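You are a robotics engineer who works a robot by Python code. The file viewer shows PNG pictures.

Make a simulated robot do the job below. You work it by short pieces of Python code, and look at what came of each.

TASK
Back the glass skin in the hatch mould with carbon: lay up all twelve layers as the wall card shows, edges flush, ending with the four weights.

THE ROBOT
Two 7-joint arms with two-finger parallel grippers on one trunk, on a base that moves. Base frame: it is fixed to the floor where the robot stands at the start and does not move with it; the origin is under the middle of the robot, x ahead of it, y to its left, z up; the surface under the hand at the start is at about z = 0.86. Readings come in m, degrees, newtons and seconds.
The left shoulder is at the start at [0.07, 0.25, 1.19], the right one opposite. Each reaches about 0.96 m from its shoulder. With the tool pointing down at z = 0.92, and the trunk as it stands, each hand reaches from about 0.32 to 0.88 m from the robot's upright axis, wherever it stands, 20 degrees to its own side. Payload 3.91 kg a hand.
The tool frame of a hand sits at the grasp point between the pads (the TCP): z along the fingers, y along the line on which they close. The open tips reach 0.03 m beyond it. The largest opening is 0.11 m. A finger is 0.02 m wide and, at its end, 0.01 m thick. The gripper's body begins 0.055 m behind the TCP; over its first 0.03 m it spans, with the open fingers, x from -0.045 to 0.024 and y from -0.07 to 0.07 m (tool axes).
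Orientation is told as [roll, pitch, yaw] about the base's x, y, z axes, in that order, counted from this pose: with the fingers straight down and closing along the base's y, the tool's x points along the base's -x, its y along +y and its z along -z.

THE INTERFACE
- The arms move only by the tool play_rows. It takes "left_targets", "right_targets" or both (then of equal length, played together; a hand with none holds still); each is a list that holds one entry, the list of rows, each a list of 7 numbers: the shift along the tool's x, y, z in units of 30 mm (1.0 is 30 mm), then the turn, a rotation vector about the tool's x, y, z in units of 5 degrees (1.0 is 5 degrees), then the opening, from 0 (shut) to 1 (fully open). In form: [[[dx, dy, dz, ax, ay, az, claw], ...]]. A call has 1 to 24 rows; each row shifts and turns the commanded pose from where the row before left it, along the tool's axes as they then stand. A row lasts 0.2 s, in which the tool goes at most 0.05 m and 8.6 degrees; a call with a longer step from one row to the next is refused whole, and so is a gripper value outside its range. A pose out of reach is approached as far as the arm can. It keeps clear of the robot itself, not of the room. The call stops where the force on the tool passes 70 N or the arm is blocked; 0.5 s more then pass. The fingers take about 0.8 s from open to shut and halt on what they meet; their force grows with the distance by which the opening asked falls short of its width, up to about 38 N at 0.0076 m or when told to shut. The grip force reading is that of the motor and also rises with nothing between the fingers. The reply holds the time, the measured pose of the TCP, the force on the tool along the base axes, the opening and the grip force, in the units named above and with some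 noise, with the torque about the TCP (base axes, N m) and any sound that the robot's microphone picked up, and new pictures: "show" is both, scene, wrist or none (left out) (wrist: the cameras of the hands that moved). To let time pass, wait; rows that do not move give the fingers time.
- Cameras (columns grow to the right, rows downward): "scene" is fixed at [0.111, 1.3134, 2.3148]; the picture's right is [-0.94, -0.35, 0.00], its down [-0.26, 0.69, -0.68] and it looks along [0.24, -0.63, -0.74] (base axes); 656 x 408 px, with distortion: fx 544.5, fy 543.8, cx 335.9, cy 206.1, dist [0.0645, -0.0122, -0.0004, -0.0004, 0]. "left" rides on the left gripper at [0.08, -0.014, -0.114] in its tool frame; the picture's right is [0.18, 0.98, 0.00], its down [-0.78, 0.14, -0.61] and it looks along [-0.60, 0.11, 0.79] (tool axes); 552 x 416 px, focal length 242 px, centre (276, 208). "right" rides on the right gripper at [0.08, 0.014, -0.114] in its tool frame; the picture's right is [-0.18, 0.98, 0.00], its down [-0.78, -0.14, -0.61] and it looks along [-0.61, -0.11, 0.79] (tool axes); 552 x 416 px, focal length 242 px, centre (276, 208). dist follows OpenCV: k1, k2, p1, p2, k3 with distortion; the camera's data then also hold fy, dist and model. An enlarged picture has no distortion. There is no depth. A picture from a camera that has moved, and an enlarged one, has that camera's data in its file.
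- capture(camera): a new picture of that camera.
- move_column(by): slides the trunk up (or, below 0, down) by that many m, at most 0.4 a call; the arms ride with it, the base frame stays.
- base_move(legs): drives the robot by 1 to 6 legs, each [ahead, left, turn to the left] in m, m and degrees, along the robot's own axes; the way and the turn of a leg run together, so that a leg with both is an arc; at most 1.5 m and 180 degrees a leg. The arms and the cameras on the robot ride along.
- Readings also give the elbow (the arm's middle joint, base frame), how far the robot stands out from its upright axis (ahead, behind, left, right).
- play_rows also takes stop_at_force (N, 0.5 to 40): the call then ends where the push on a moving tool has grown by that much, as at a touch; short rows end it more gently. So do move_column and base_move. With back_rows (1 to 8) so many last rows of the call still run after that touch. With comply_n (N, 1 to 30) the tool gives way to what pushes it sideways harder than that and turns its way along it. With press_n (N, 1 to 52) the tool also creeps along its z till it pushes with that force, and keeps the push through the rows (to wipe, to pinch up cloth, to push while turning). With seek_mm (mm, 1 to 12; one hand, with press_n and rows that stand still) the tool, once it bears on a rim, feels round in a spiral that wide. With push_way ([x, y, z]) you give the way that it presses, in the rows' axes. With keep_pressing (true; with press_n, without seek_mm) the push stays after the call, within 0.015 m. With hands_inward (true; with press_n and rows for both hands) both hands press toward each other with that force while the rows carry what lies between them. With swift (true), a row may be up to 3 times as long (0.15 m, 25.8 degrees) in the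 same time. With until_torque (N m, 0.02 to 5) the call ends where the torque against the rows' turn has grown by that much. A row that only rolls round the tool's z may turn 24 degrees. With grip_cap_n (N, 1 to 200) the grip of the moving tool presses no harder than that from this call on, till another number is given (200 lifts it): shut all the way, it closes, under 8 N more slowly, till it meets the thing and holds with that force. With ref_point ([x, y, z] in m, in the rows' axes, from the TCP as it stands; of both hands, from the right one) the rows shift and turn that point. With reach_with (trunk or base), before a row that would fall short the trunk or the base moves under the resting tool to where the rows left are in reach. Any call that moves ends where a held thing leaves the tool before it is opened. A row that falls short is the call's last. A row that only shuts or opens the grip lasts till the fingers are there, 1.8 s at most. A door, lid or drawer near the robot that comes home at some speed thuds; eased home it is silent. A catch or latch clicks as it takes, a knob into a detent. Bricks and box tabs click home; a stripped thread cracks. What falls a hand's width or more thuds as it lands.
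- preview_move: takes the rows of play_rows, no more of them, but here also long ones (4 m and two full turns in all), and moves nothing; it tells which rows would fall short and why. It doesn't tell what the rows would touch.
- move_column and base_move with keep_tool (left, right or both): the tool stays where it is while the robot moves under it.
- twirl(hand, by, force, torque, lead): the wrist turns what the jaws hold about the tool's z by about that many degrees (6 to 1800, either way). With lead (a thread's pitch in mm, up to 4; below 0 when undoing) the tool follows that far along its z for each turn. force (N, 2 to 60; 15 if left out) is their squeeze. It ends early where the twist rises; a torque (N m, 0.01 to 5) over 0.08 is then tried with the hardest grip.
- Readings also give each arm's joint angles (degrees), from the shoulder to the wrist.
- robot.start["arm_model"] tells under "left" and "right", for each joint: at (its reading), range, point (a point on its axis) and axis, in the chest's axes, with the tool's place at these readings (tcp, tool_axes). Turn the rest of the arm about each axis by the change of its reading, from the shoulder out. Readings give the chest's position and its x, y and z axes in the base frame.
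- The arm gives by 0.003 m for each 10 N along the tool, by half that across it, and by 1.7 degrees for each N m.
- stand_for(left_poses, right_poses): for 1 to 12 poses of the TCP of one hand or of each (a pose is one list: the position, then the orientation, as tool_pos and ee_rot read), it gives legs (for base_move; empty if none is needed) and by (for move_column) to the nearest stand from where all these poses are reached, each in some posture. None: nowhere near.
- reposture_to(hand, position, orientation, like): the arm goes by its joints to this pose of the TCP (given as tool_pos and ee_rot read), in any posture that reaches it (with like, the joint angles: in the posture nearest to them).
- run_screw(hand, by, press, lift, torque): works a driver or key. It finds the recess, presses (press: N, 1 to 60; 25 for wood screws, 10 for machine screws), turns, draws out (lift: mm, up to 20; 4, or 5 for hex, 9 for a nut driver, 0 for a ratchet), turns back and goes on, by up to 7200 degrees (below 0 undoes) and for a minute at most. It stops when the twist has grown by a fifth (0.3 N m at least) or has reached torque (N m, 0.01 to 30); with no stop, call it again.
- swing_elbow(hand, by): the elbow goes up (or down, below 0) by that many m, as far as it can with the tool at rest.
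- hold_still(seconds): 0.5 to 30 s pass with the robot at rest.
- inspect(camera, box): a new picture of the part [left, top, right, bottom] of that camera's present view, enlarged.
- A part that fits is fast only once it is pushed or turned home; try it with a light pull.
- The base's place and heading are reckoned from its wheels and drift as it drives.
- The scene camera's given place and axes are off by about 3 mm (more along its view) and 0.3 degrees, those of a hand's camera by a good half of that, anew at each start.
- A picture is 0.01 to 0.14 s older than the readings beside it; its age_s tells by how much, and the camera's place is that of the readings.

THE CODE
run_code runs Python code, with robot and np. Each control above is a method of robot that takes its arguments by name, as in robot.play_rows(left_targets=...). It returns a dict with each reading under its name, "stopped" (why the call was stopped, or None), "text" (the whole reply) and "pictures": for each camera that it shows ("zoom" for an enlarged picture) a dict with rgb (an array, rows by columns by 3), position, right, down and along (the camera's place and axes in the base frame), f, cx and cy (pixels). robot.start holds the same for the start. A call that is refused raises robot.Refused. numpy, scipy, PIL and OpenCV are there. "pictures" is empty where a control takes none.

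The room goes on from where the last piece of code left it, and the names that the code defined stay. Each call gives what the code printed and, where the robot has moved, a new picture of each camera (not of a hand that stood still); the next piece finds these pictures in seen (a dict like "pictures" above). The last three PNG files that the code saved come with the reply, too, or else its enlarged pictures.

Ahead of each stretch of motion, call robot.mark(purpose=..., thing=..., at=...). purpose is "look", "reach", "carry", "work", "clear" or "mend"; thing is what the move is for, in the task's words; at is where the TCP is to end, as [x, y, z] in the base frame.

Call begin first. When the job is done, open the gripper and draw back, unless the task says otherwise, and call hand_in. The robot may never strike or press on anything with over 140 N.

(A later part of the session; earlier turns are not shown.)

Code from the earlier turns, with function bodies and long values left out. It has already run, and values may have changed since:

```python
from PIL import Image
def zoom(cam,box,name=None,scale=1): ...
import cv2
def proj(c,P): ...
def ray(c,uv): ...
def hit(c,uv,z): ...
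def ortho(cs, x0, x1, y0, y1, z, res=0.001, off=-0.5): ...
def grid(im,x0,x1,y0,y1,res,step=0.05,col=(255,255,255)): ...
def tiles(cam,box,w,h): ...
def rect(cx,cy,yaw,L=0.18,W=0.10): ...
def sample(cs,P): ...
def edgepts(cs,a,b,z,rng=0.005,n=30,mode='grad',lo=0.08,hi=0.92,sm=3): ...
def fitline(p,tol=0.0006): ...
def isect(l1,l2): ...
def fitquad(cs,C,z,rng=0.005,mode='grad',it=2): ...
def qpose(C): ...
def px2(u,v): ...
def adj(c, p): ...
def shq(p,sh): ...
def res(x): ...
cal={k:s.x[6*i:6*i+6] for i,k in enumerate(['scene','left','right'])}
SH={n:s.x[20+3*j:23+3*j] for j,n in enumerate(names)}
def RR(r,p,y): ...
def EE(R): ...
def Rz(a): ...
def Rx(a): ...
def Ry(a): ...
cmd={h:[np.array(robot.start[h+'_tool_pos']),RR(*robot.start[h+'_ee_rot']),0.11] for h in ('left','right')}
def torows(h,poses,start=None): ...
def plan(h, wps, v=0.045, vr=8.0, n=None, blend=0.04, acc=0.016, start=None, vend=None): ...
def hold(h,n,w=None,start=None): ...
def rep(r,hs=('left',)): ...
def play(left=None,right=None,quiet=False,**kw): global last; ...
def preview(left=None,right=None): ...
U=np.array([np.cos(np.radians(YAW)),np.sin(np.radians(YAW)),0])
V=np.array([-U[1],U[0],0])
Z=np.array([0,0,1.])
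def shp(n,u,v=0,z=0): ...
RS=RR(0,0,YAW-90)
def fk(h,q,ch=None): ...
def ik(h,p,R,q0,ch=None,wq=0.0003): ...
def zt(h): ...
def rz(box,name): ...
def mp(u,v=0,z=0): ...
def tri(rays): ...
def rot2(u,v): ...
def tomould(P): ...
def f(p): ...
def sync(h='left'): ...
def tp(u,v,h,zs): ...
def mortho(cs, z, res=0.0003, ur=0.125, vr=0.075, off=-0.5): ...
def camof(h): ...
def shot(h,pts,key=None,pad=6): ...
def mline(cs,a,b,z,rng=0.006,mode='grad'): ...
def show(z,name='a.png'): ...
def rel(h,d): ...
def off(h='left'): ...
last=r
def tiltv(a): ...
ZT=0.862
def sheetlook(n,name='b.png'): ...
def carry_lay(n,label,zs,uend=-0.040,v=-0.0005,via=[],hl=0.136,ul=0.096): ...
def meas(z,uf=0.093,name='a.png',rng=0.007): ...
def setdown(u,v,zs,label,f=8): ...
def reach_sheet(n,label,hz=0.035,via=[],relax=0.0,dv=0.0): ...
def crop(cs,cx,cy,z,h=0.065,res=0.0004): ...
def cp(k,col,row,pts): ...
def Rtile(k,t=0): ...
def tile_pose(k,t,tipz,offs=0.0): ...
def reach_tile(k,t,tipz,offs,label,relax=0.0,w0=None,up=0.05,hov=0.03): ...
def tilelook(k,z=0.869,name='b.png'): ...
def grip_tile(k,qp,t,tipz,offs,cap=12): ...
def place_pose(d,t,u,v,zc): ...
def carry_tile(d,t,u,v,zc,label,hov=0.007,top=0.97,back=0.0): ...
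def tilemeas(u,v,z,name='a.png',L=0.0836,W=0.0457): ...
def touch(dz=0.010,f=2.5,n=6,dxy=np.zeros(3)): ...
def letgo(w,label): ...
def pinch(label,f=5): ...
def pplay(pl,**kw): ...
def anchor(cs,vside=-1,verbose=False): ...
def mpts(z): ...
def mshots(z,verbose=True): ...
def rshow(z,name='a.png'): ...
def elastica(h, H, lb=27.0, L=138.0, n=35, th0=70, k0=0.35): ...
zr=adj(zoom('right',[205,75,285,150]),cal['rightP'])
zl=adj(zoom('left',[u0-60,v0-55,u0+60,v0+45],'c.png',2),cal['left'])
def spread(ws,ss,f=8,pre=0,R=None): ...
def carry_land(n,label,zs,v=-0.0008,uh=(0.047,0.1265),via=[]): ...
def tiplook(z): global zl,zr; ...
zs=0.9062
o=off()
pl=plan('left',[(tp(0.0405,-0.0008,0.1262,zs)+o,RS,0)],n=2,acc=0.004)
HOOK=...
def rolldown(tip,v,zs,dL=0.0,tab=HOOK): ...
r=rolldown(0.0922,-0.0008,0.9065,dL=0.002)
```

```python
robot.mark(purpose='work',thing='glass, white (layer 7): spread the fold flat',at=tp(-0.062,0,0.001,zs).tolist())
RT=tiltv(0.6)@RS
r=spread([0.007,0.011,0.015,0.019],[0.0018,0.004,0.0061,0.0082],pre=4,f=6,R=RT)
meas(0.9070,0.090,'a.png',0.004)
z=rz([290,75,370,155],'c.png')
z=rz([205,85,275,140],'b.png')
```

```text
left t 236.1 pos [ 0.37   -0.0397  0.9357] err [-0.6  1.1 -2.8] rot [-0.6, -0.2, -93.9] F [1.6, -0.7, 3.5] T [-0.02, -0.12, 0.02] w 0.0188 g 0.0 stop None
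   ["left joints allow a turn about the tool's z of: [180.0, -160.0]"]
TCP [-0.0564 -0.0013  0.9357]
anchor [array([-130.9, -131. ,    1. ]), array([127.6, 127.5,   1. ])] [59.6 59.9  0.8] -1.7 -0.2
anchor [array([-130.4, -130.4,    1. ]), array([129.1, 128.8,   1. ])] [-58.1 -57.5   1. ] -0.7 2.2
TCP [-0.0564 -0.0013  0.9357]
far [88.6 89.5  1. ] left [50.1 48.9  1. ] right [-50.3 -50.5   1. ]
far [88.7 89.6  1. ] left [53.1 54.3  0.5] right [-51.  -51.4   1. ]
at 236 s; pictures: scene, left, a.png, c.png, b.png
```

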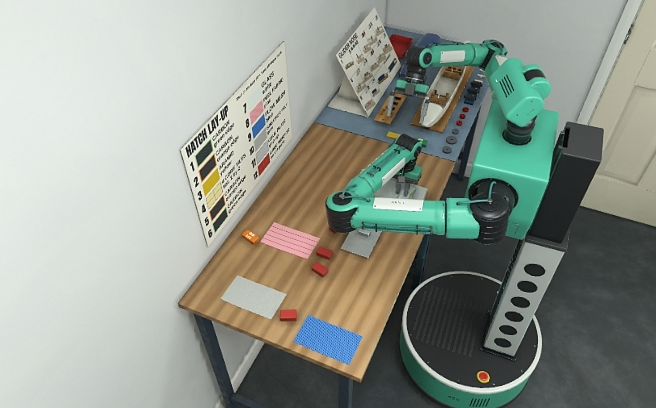

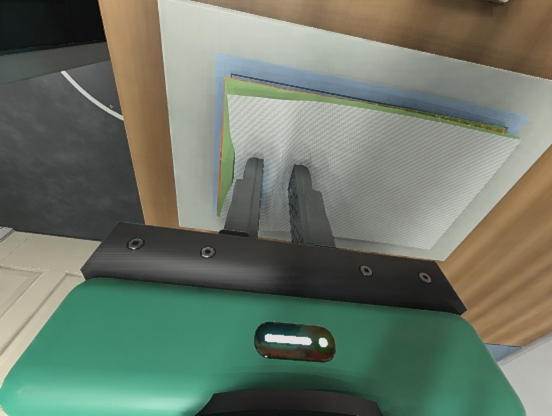

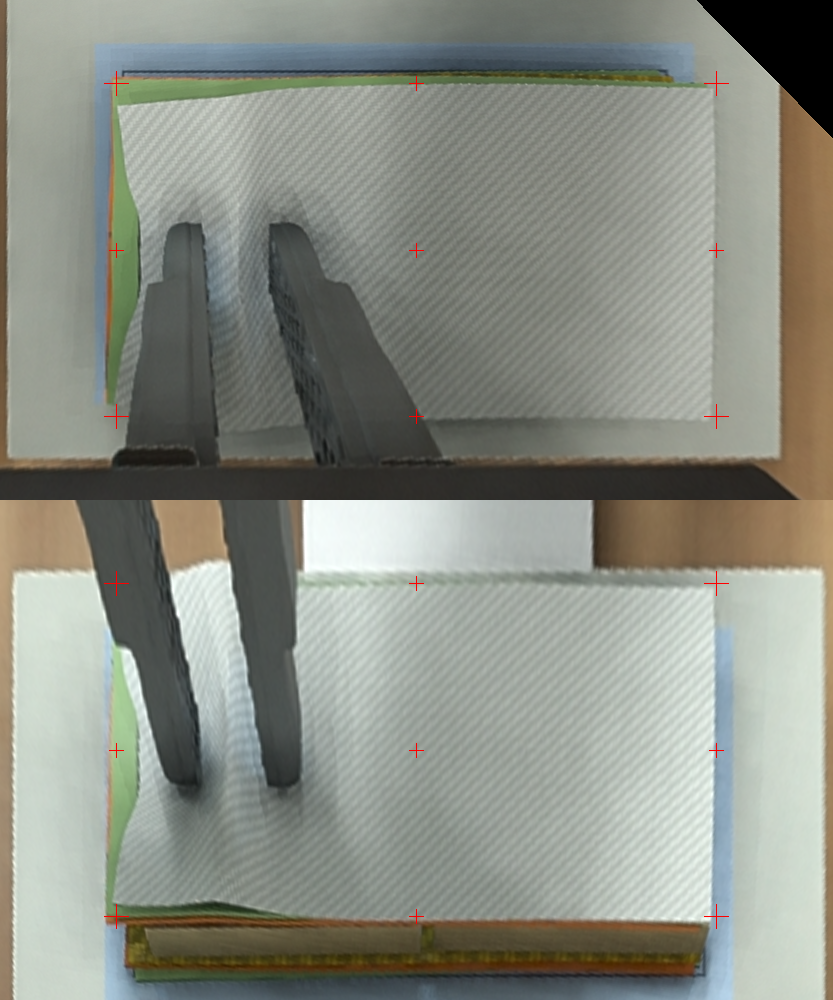

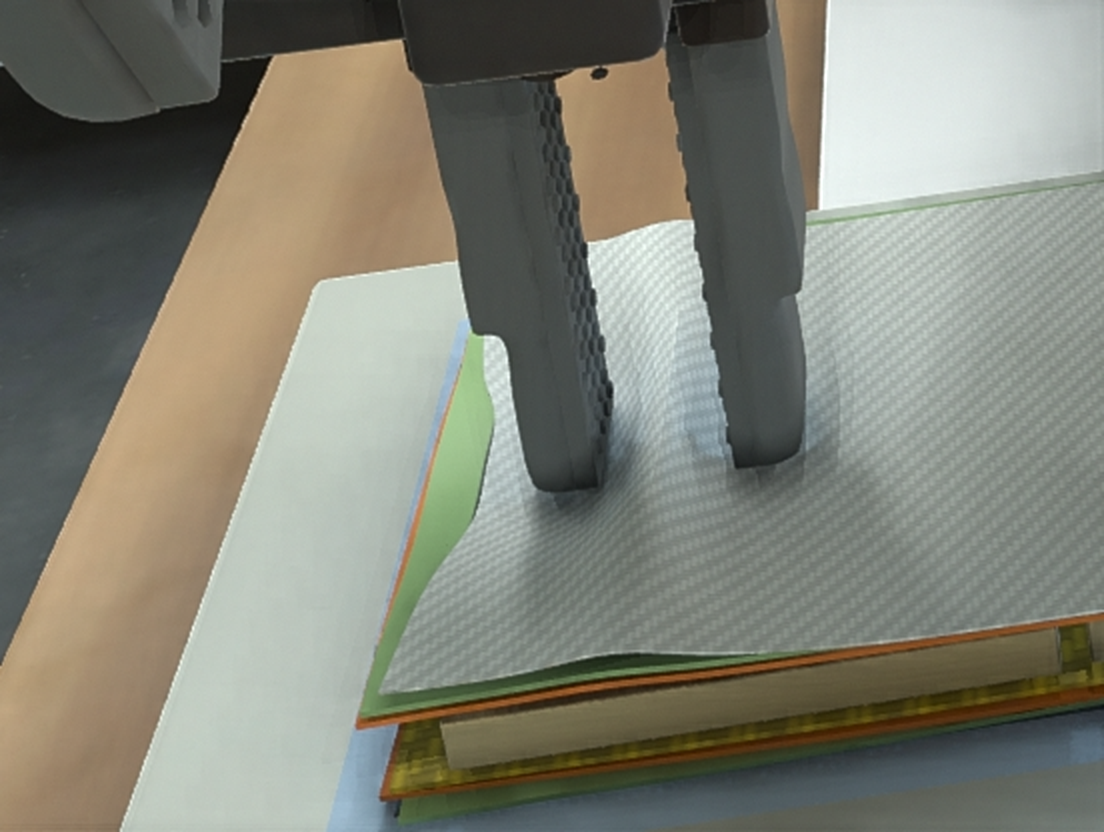

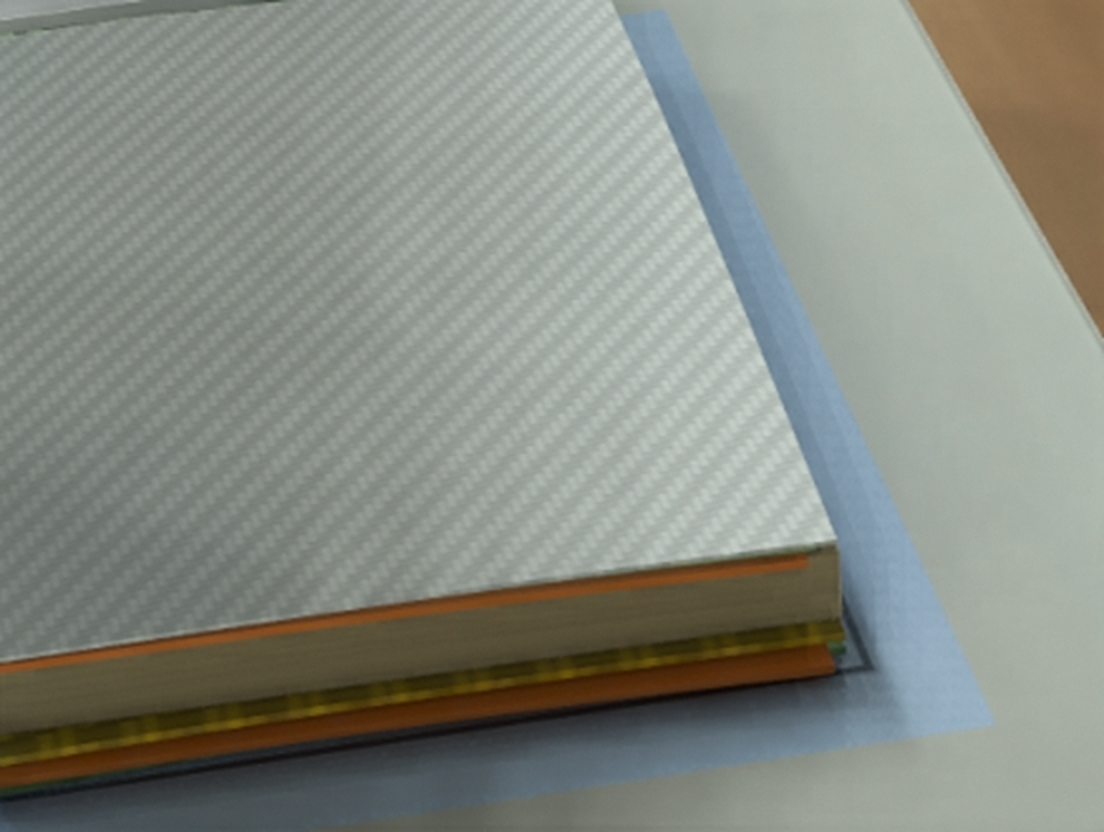

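```python
import inspect as _i
print(cmd['left'])
rz([200,60,380,195],'a.png')
```

```text
[array([ 0.3706, -0.0408,  0.9341]), array([[ 0.0597,  0.9982, -0.0105],
       [ 0.9982, -0.0597,  0.0006],
       [-0.    , -0.0105, -0.9999]]), 0.019]
at 236 s; pictures: a.png
```

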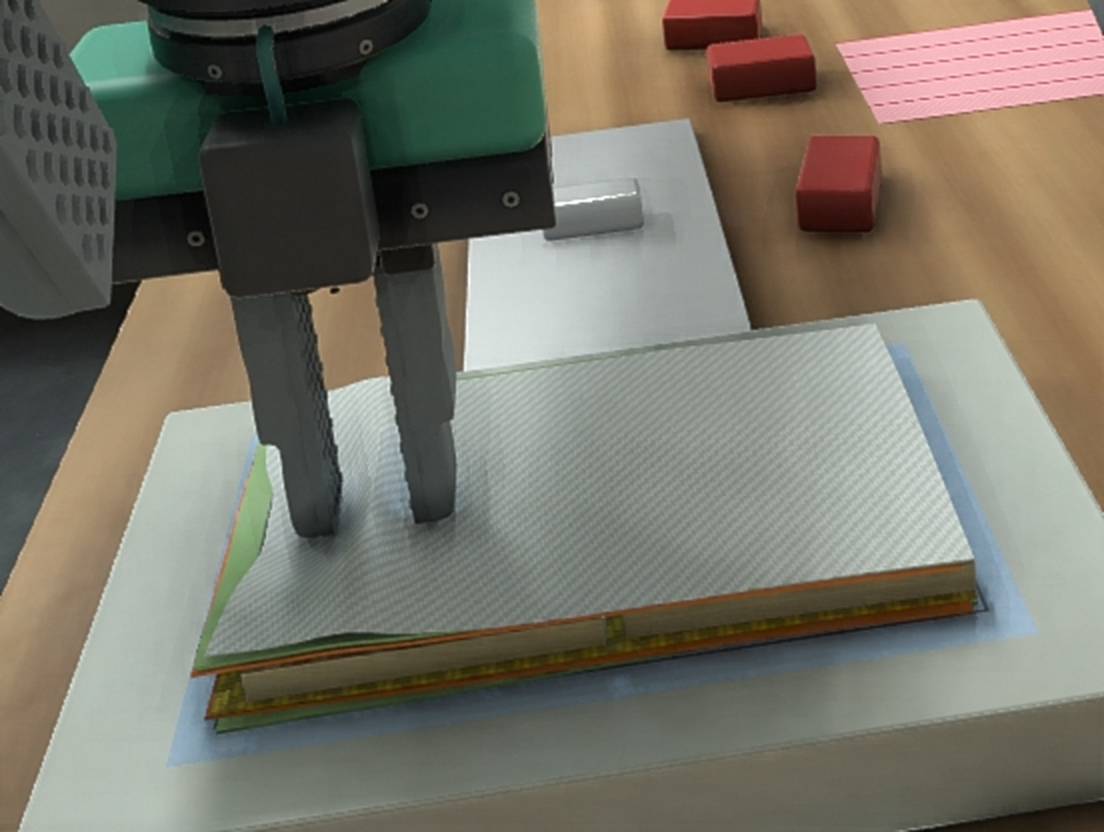

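```python
robot.mark(purpose='work',thing='glass ply: smooth the fold out',at=(cmd['left'][0]-U*0.0045).tolist())
r=spread([0.023,0.027,0.031],[0.0012,0.003,0.0045],pre=1,f=6,R=tiltv(1.0)@RS)
meas(0.9072,name='b.png')
rz([200,60,380,195],'a.png');rz([290,75,370,155],'c.png')
```

```text
left t 237.3 pos [ 0.3667 -0.0394  0.9342] err [0.6 1.1 0.1] rot [-0.8, 0.1, -93.8] F [1.0, -0.6, 6.9] T [-0.02, -0.1, 0.01] w 0.0312 g 0.0 stop None
   ["left joints allow a turn about the tool's z of: [180.0, -160.0]"]
TCP [-0.0597 -0.0012  0.9342]
anchor [array([-129. , -129.2,    1. ]), array([128.8, 129.1,   1. ])] [59.9 60.   0.7] -0.1 -0.0
anchor [array([-130.5, -130.5,    1. ]), array([129. , 128.7,   1. ])] [-58.1 -57.4   1. ] -0.8 2.2
TCP [-0.0597 -0.0012  0.9342]
far [89.4 90.6  1. ] left [50.  48.8  1. ] right [-50.1 -50.1   1. ]
far [90.1 91.1  1. ] left [52.7 54.2  0.5] right [-51.1 -51.8   1. ]
at 237 s; pictures: scene, left, b.png, a.png, c.png
```

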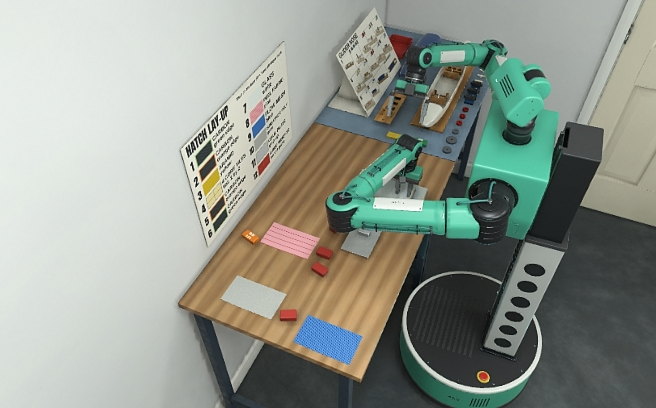

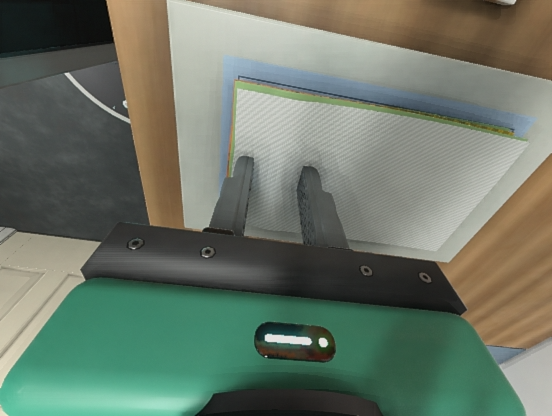

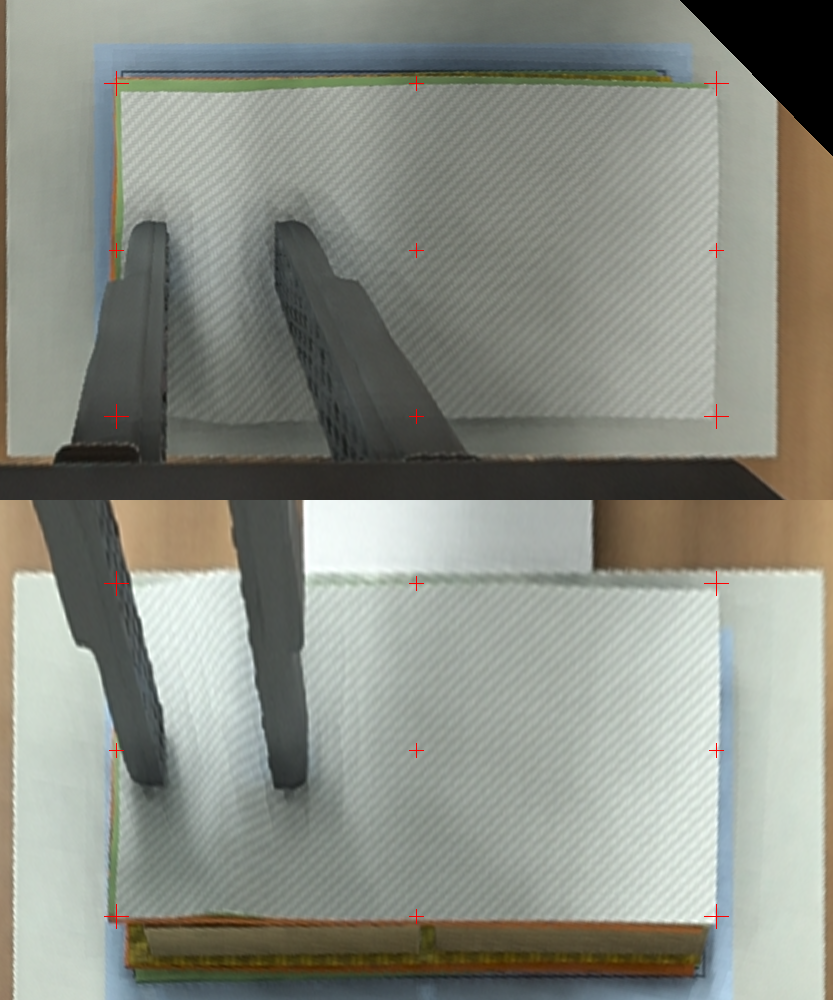

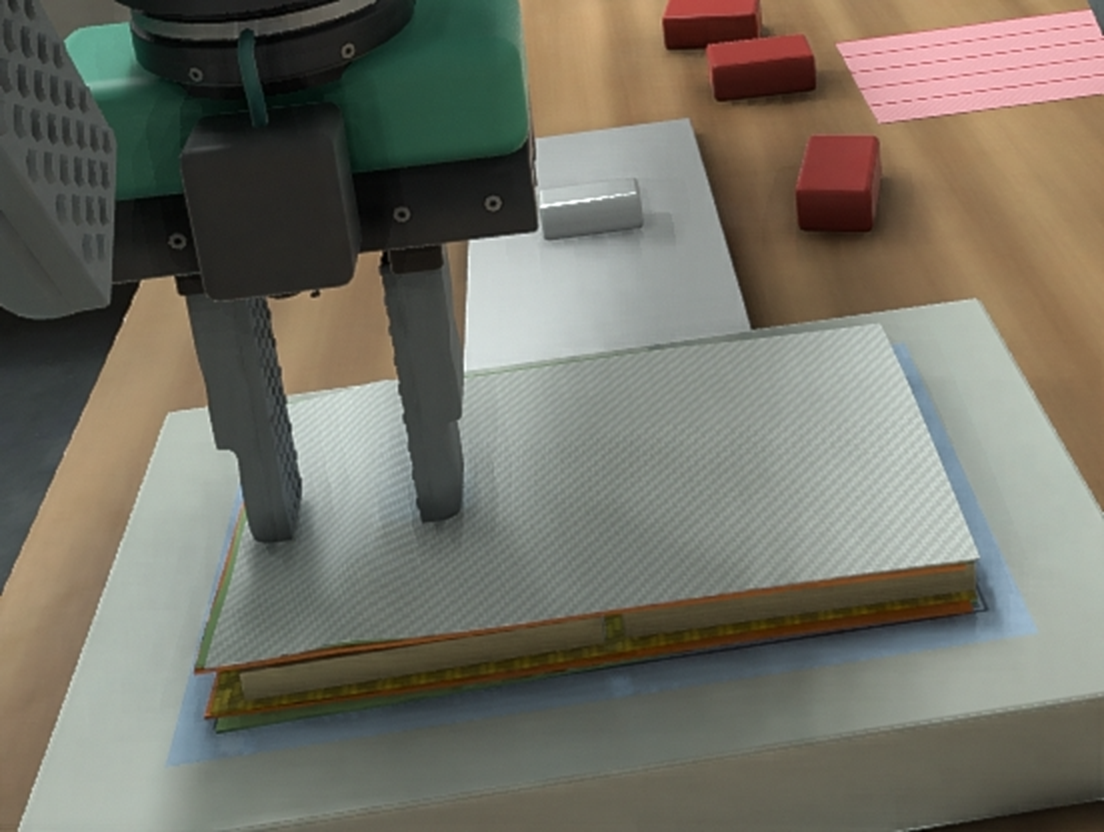

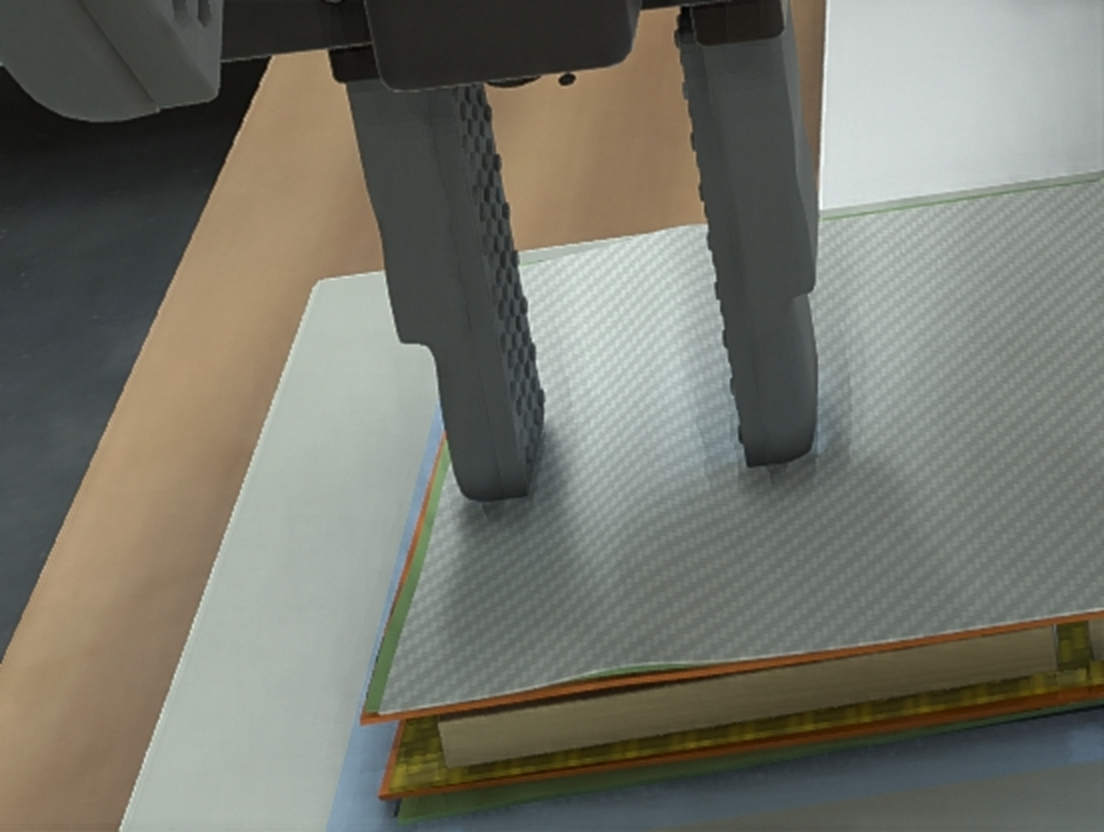

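```python
pin=reach_sheet('peel','peel fabric (pink), layer 8',hz=0.04,relax=0.0012)
sheetlook('peel')
rshow(0.9075,'c.png')
rz([200,60,380,195],'a.png')
```

```text
left t 241.3 pos [0.6193 0.2693 0.8974] err [0.4 0.1 1.4] rot [-0.3, 0.0, -93.8] F [0.0, -0.1, 0.4] T [0.01, 0.0, -0.01] w 0.0313 g 0.1 stop None
   ["left joints allow a turn about the tool's z of: [120.0, -220.0]"]
from TCP: near (np.float64(-31.1), np.float64(1.0), np.float64(1.0)) far (np.float64(147.9), np.float64(0.97), np.float64(1.0)) left (np.float64(48.5), np.float64(0.39), np.float64(0.77)) right (np.float64(-47.8), np.float64(-0.81), np.float64(0.9))
anchor [array([-130.2, -130.2,    1. ]), array([130.4, 130. ,   1. ])] [-56.9 -57.    0.8] 0.0 3.0
at 241 s; pictures: scene, left, b.png, c.png, a.png
```

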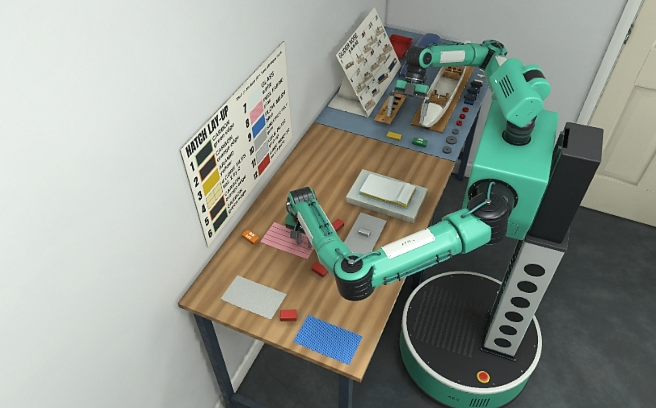

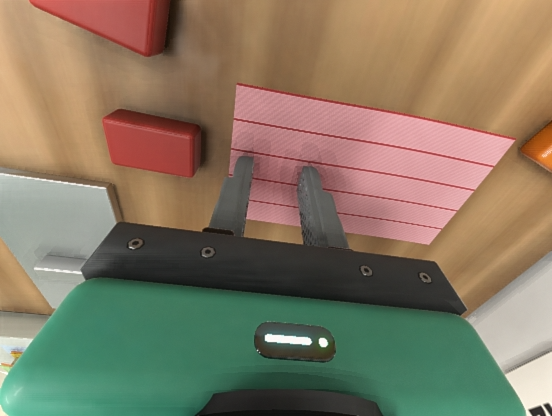

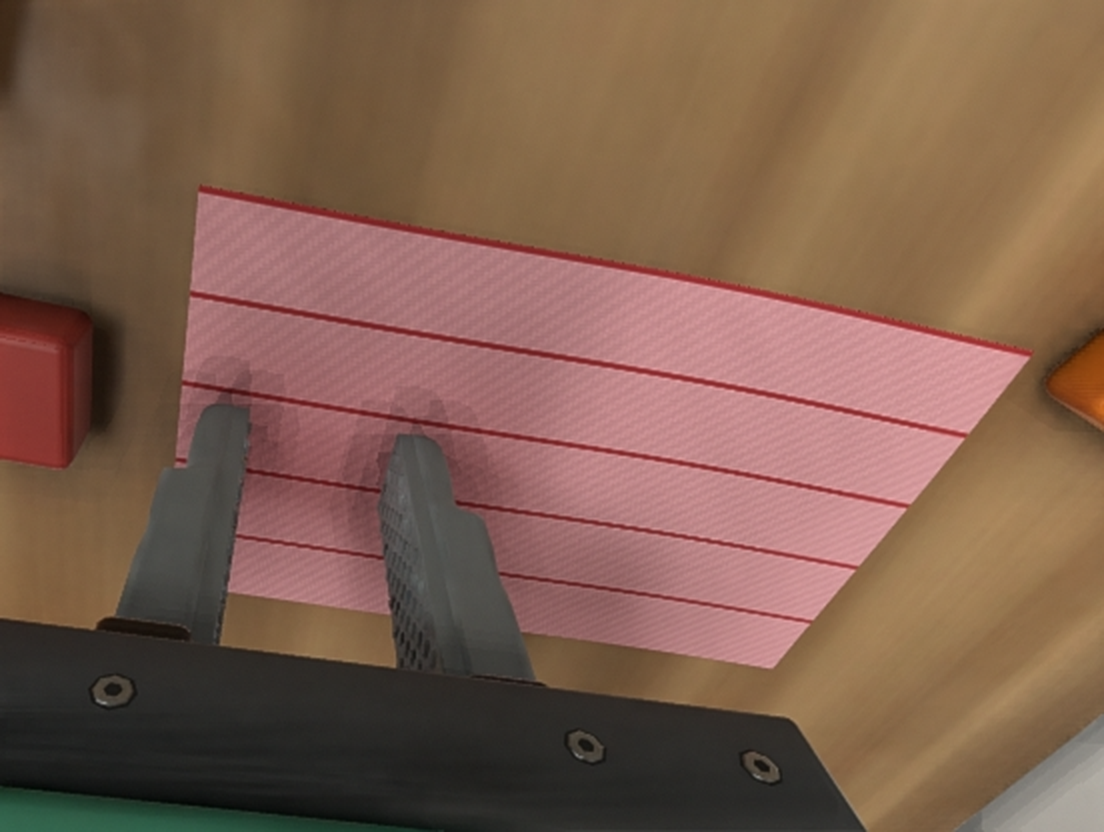

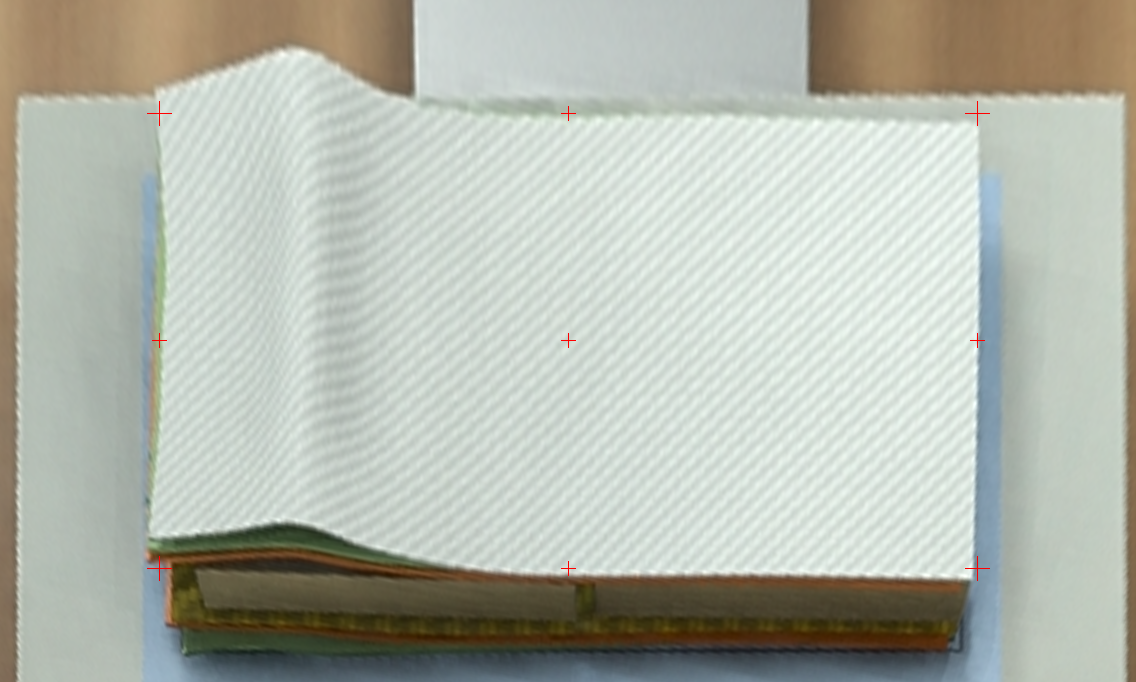

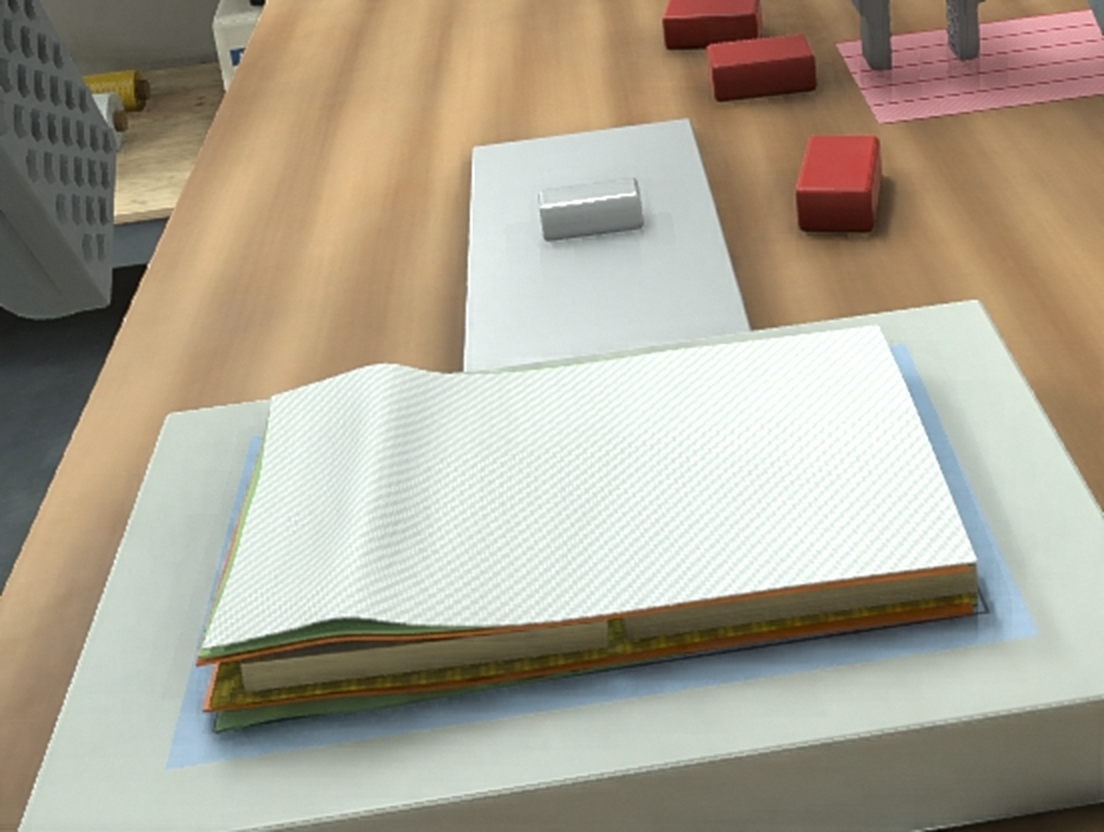

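```python
print(HOOK)
cs=shot('left',[shp('peel',a,b,ZT) for a in (-0.10,0.10) for b in (-0.06,0.06)])
print(len(cs))
```

```text
[(0.118, 0.06), (0.1, 0.076), (0.07, 0.098), (0.045, 0.117), (0.027, 0.129), (0.02, 0.1323), (0.012, 0.1355), (0.003, 0.1377)]
1
at 241 s; pictures: 604_zoom.png
```

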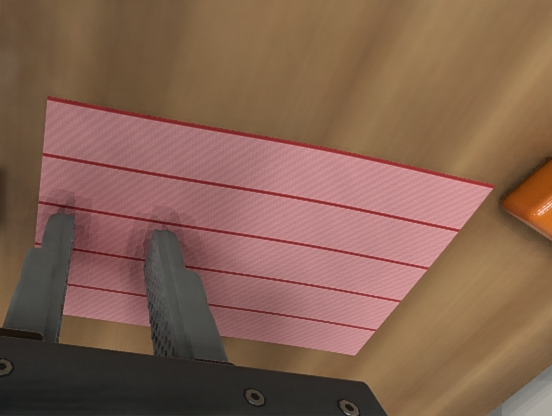

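```python
def tortho(cs,z,name,u0=-0.05,u1=0.165,vr=0.065,res=0.0002,marks=((-0.031,0.149),(-0.05,0.05))):
    t0=np.array(last['left_tool_pos']);t0[2]=0
    us=np.arange(u0+res/2,u1,res);vs=np.arange(vr-res/2,-vr,-res)
    A,Bv=np.meshgrid(us,vs);P=t0+A[...,None]*U+Bv[...,None]*V+z*Z
    c=cs[0];uv,zz=proj(c,P)
    out=cv2.remap(np.ascontiguousarray(c['rgb']),(uv[...,0]-0.5).astype(np.float32),(uv[...,1]-0.5).astype(np.float32),cv2.INTER_CUBIC)
    for a in marks[0]:
        for b in marks[1]:
            cv2.drawMarker(out,(int((a-u0)/res),int((vr-b)/res)),(0,0,255),cv2.MARKER_CROSS,24,1)
    cv2.drawMarker(out,(int((-u0)/res),int((vr)/res)),(0,0,255),cv2.MARKER_CROSS,24,1)
    Image.fromarray(out).save(name)
tortho(cs,ZT,'a.png')
```

```text
at 241 s; pictures: a.png
```

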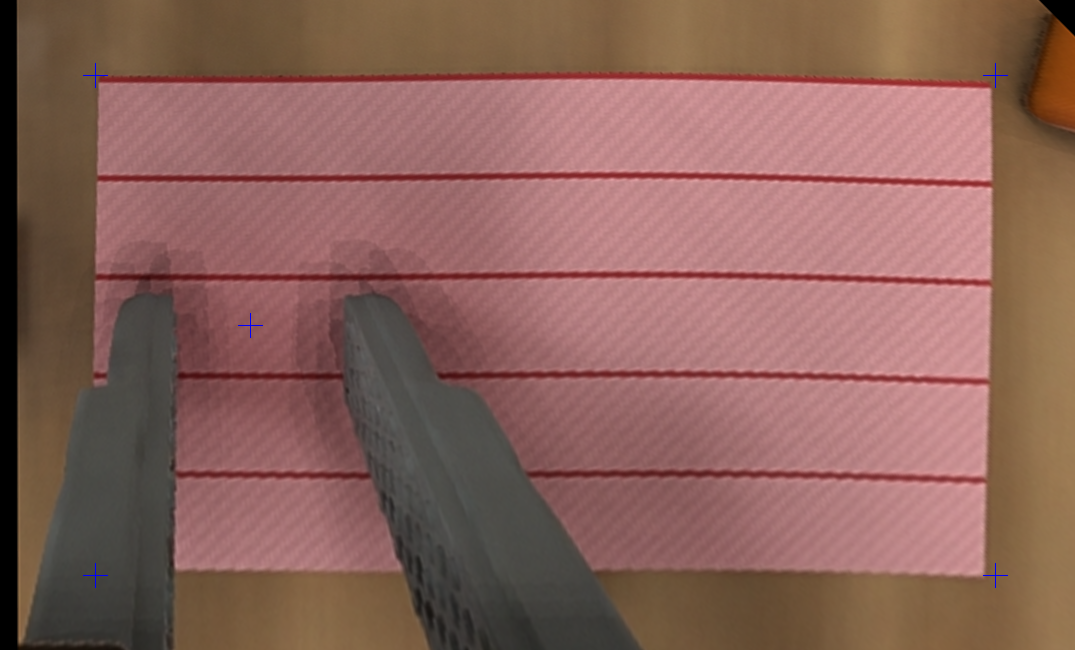

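```python
r=pinch('peel fabric (pink), layer 8')
if r['left_width']>0.0012 and not r['stopped']:
    ZS=0.9073
    r=carry_land('peel','peel fabric (pink), layer 8',ZS,v=-0.0003,uh=(0.045,0.1263))
    tiplook(ZS+0.0005)
```

```text
left t 248.4 pos [0.6198 0.2702 0.8911] err [ 0.8  1.1 -4.9] rot [0.0, 0.1, -93.6] F [0.5, 0.5, 5.8] T [0.03, -0.05, 0.01] w 0.0 g 20.5 stop None
   ["left joints allow a turn about the tool's z of: [120.0, -220.0]"]
left t 250.0 pos [0.6196 0.2694 0.9043] err [ 0.6  0.3 -0.1] rot [-0.1, 0.2, -93.6] F [0.6, -0.5, 0.0] T [0.01, -0.01, -0.01] w 0.0 g 20.1 stop None
   ["left joints allow a turn about the tool's z of: [120.0, -220.0]"]
at 250 s; pictures: scene, left
```

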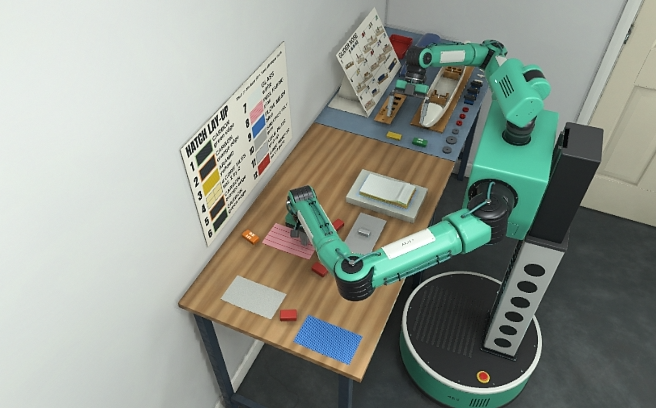

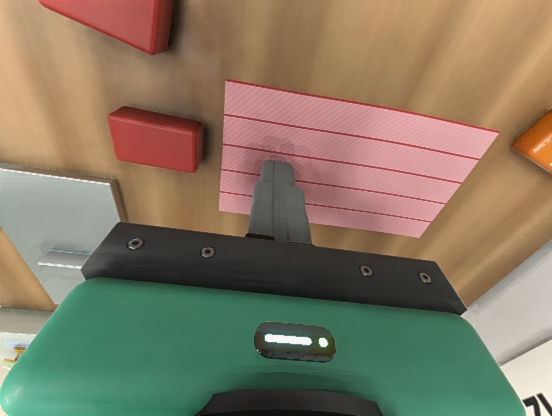

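```python
cs=shot('left',[shp('peel',a,b,ZT) for a in (-0.10,0.10) for b in (-0.06,0.06)])
tortho(cs,ZT,'a.png')
print(last['text'])
zoom('left',[220,110,340,200],'b.png',2)
```

```text
time_s: 250.0
left_tool_pos: [0.6196, 0.2694, 0.9043]
left_ee_rot: [-0.1, 0.2, -93.6]
left_ft_force: [0.6, -0.5, 0.0]
left_wrist_torque: [0.01, -0.01, -0.01]
left_width: 0.0
left_grasp_force: 20.1
left_joint angles: [81.1, 46.8, -91.5, 94.0, 83.2, -82.4, -45.9]
left_elbow: [0.3528, 0.5278, 1.148]
right_tool_pos: [0.4296, -0.2418, 1.1106]
right_ee_rot: [0.3, -35.2, 89.6]
right_ft_force: [-0.4, -0.4, 0.3]
right_wrist_torque: [0.03, 0.01, 0.01]
right_width: 0.11
right_grasp_force: 0.1
right_joint angles: [69.9, 72.1, -53.7, 127.6, 115.7, -78.1, -34.5]
right_elbow: [0.2068, -0.6244, 1.1556]
left joints allow a turn about the tool's z of: [120.0, -220.0]
trunk travel left (down, up): [-0.628, 0.312]
robot x, y, heading: [0.0, 0.0019, 0.1]
stands out: [0.677, 0.29, 0.601, 0.707]
chest position: [0.0037, 0.0002, 1.193]
chest axes: [[1.0, 0.0, -0.0034], [0.0, 1.0, 0.0004], [0.0034, -0.0004, 1.0]]
at 250 s; pictures: a.png, b.png
```

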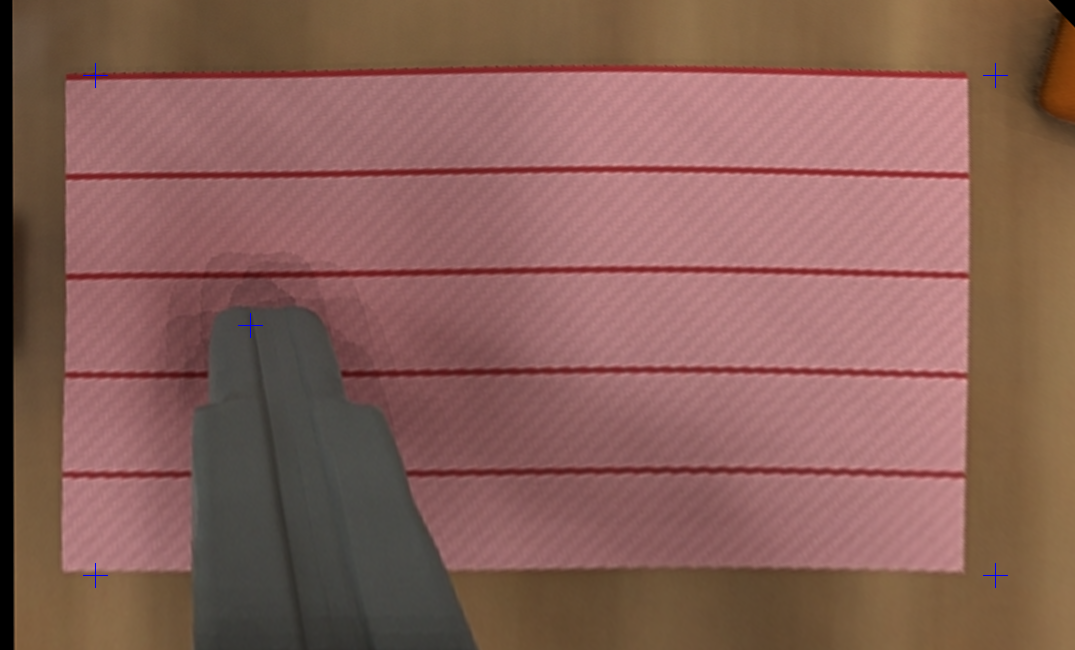

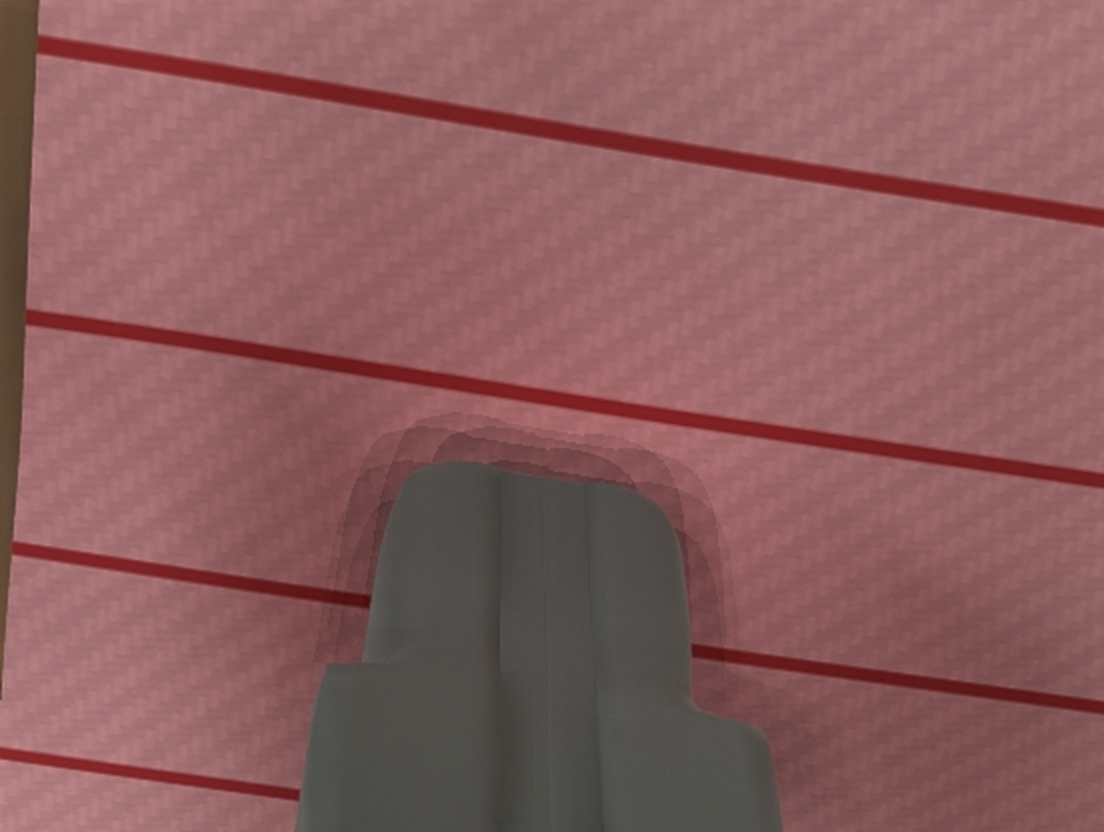

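```python
SH_old=dict(SH);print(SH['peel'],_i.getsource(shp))
t0=np.array(last['left_tool_pos'])
p=cmd['left'][0].copy()
tgt=np.r_[(p-U*0.003)[:2],ZT+0.033]
robot.mark(purpose='mend',thing='peel fabric (pink), layer 8: pinch again',at=tgt.tolist())
pl=[(p+(tgt-p)*s,RS,w) for s,w in ((0.15,0.012),(0.45,0.024),(0.8,0.036),(1,0.036))]
r=play(left=pl)
p=cmd['left'][0].copy();w=0.036
pl=[(p,RS,w)]*4+[(p+U*1e-4*(i%2),RS,x) for i,x in enumerate(np.r_[np.linspace(w,0,6)[1:],0,0])]
r=pplay(pl,press_n=10,grip_cap_n=200)
print(r['text'][:400])
zoom('left',[200,70,540,260],'b.png',2)
```

```text
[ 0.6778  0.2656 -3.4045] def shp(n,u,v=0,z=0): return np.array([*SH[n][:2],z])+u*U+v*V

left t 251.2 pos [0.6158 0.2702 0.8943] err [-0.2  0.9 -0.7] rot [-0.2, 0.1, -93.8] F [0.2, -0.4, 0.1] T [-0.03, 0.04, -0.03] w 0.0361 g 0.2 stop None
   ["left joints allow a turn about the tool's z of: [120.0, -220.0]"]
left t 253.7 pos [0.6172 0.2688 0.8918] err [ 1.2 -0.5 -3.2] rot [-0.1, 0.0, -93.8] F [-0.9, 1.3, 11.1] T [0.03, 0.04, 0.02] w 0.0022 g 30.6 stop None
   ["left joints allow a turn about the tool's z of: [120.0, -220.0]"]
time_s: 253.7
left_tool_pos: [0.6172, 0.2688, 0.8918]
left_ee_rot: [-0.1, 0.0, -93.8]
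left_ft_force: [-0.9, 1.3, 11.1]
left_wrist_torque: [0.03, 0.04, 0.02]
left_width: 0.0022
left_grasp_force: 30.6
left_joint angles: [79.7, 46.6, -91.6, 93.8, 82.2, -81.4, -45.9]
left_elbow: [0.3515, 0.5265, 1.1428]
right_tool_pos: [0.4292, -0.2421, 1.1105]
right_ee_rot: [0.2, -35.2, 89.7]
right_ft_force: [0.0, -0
at 254 s; pictures: scene, left, b.png
```

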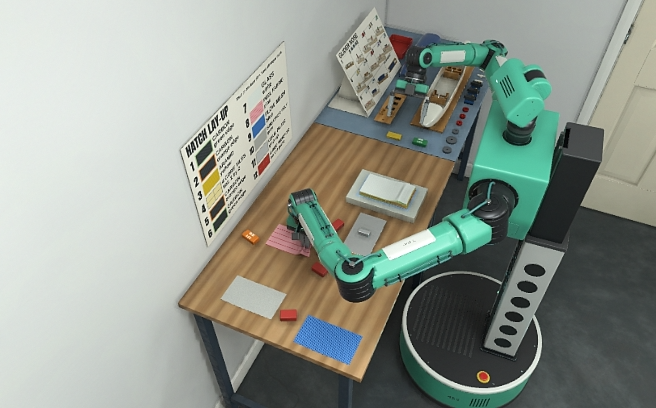

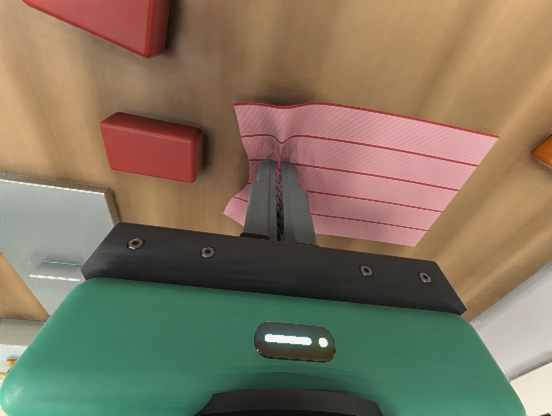

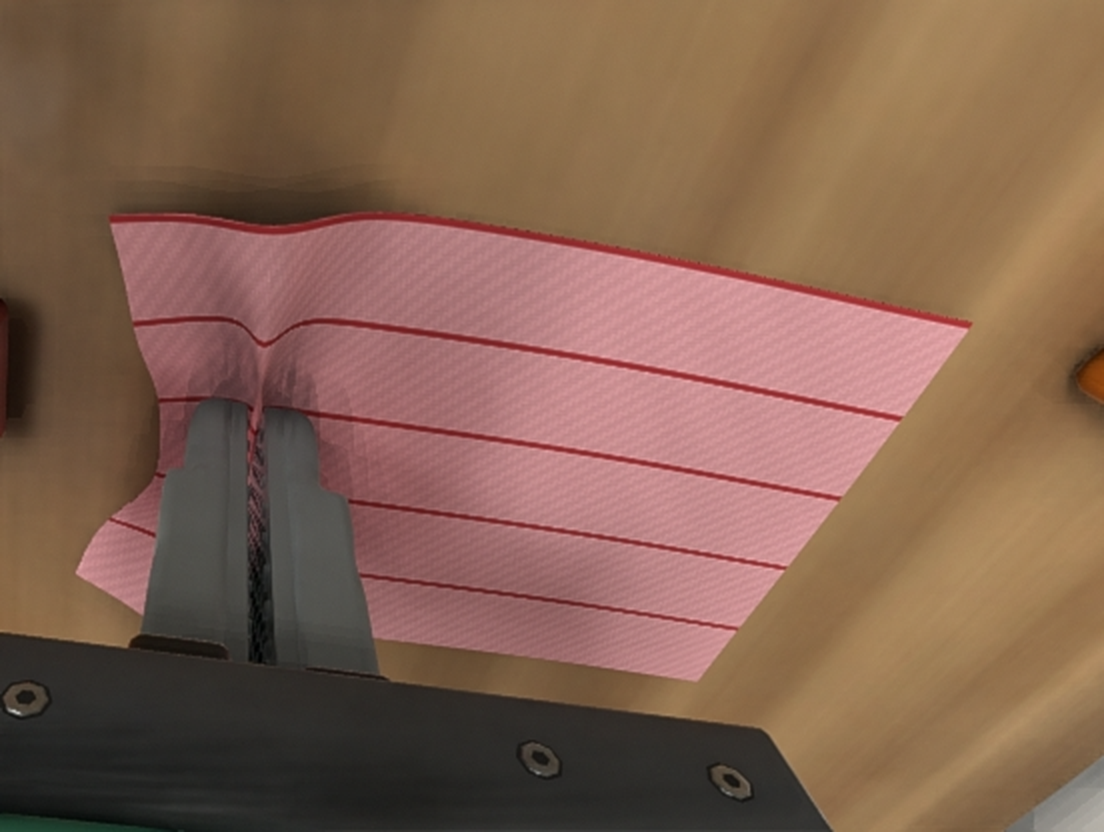

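```python
cs=shot('left',[shp('peel',a,b,ZT) for a in (-0.11,0.09) for b in (-0.06,0.06)])
tortho(cs,ZT,'a.png',marks=((-0.018,0.13),(-0.05,0.05)))
```

```text
at 254 s; pictures: a.png
```

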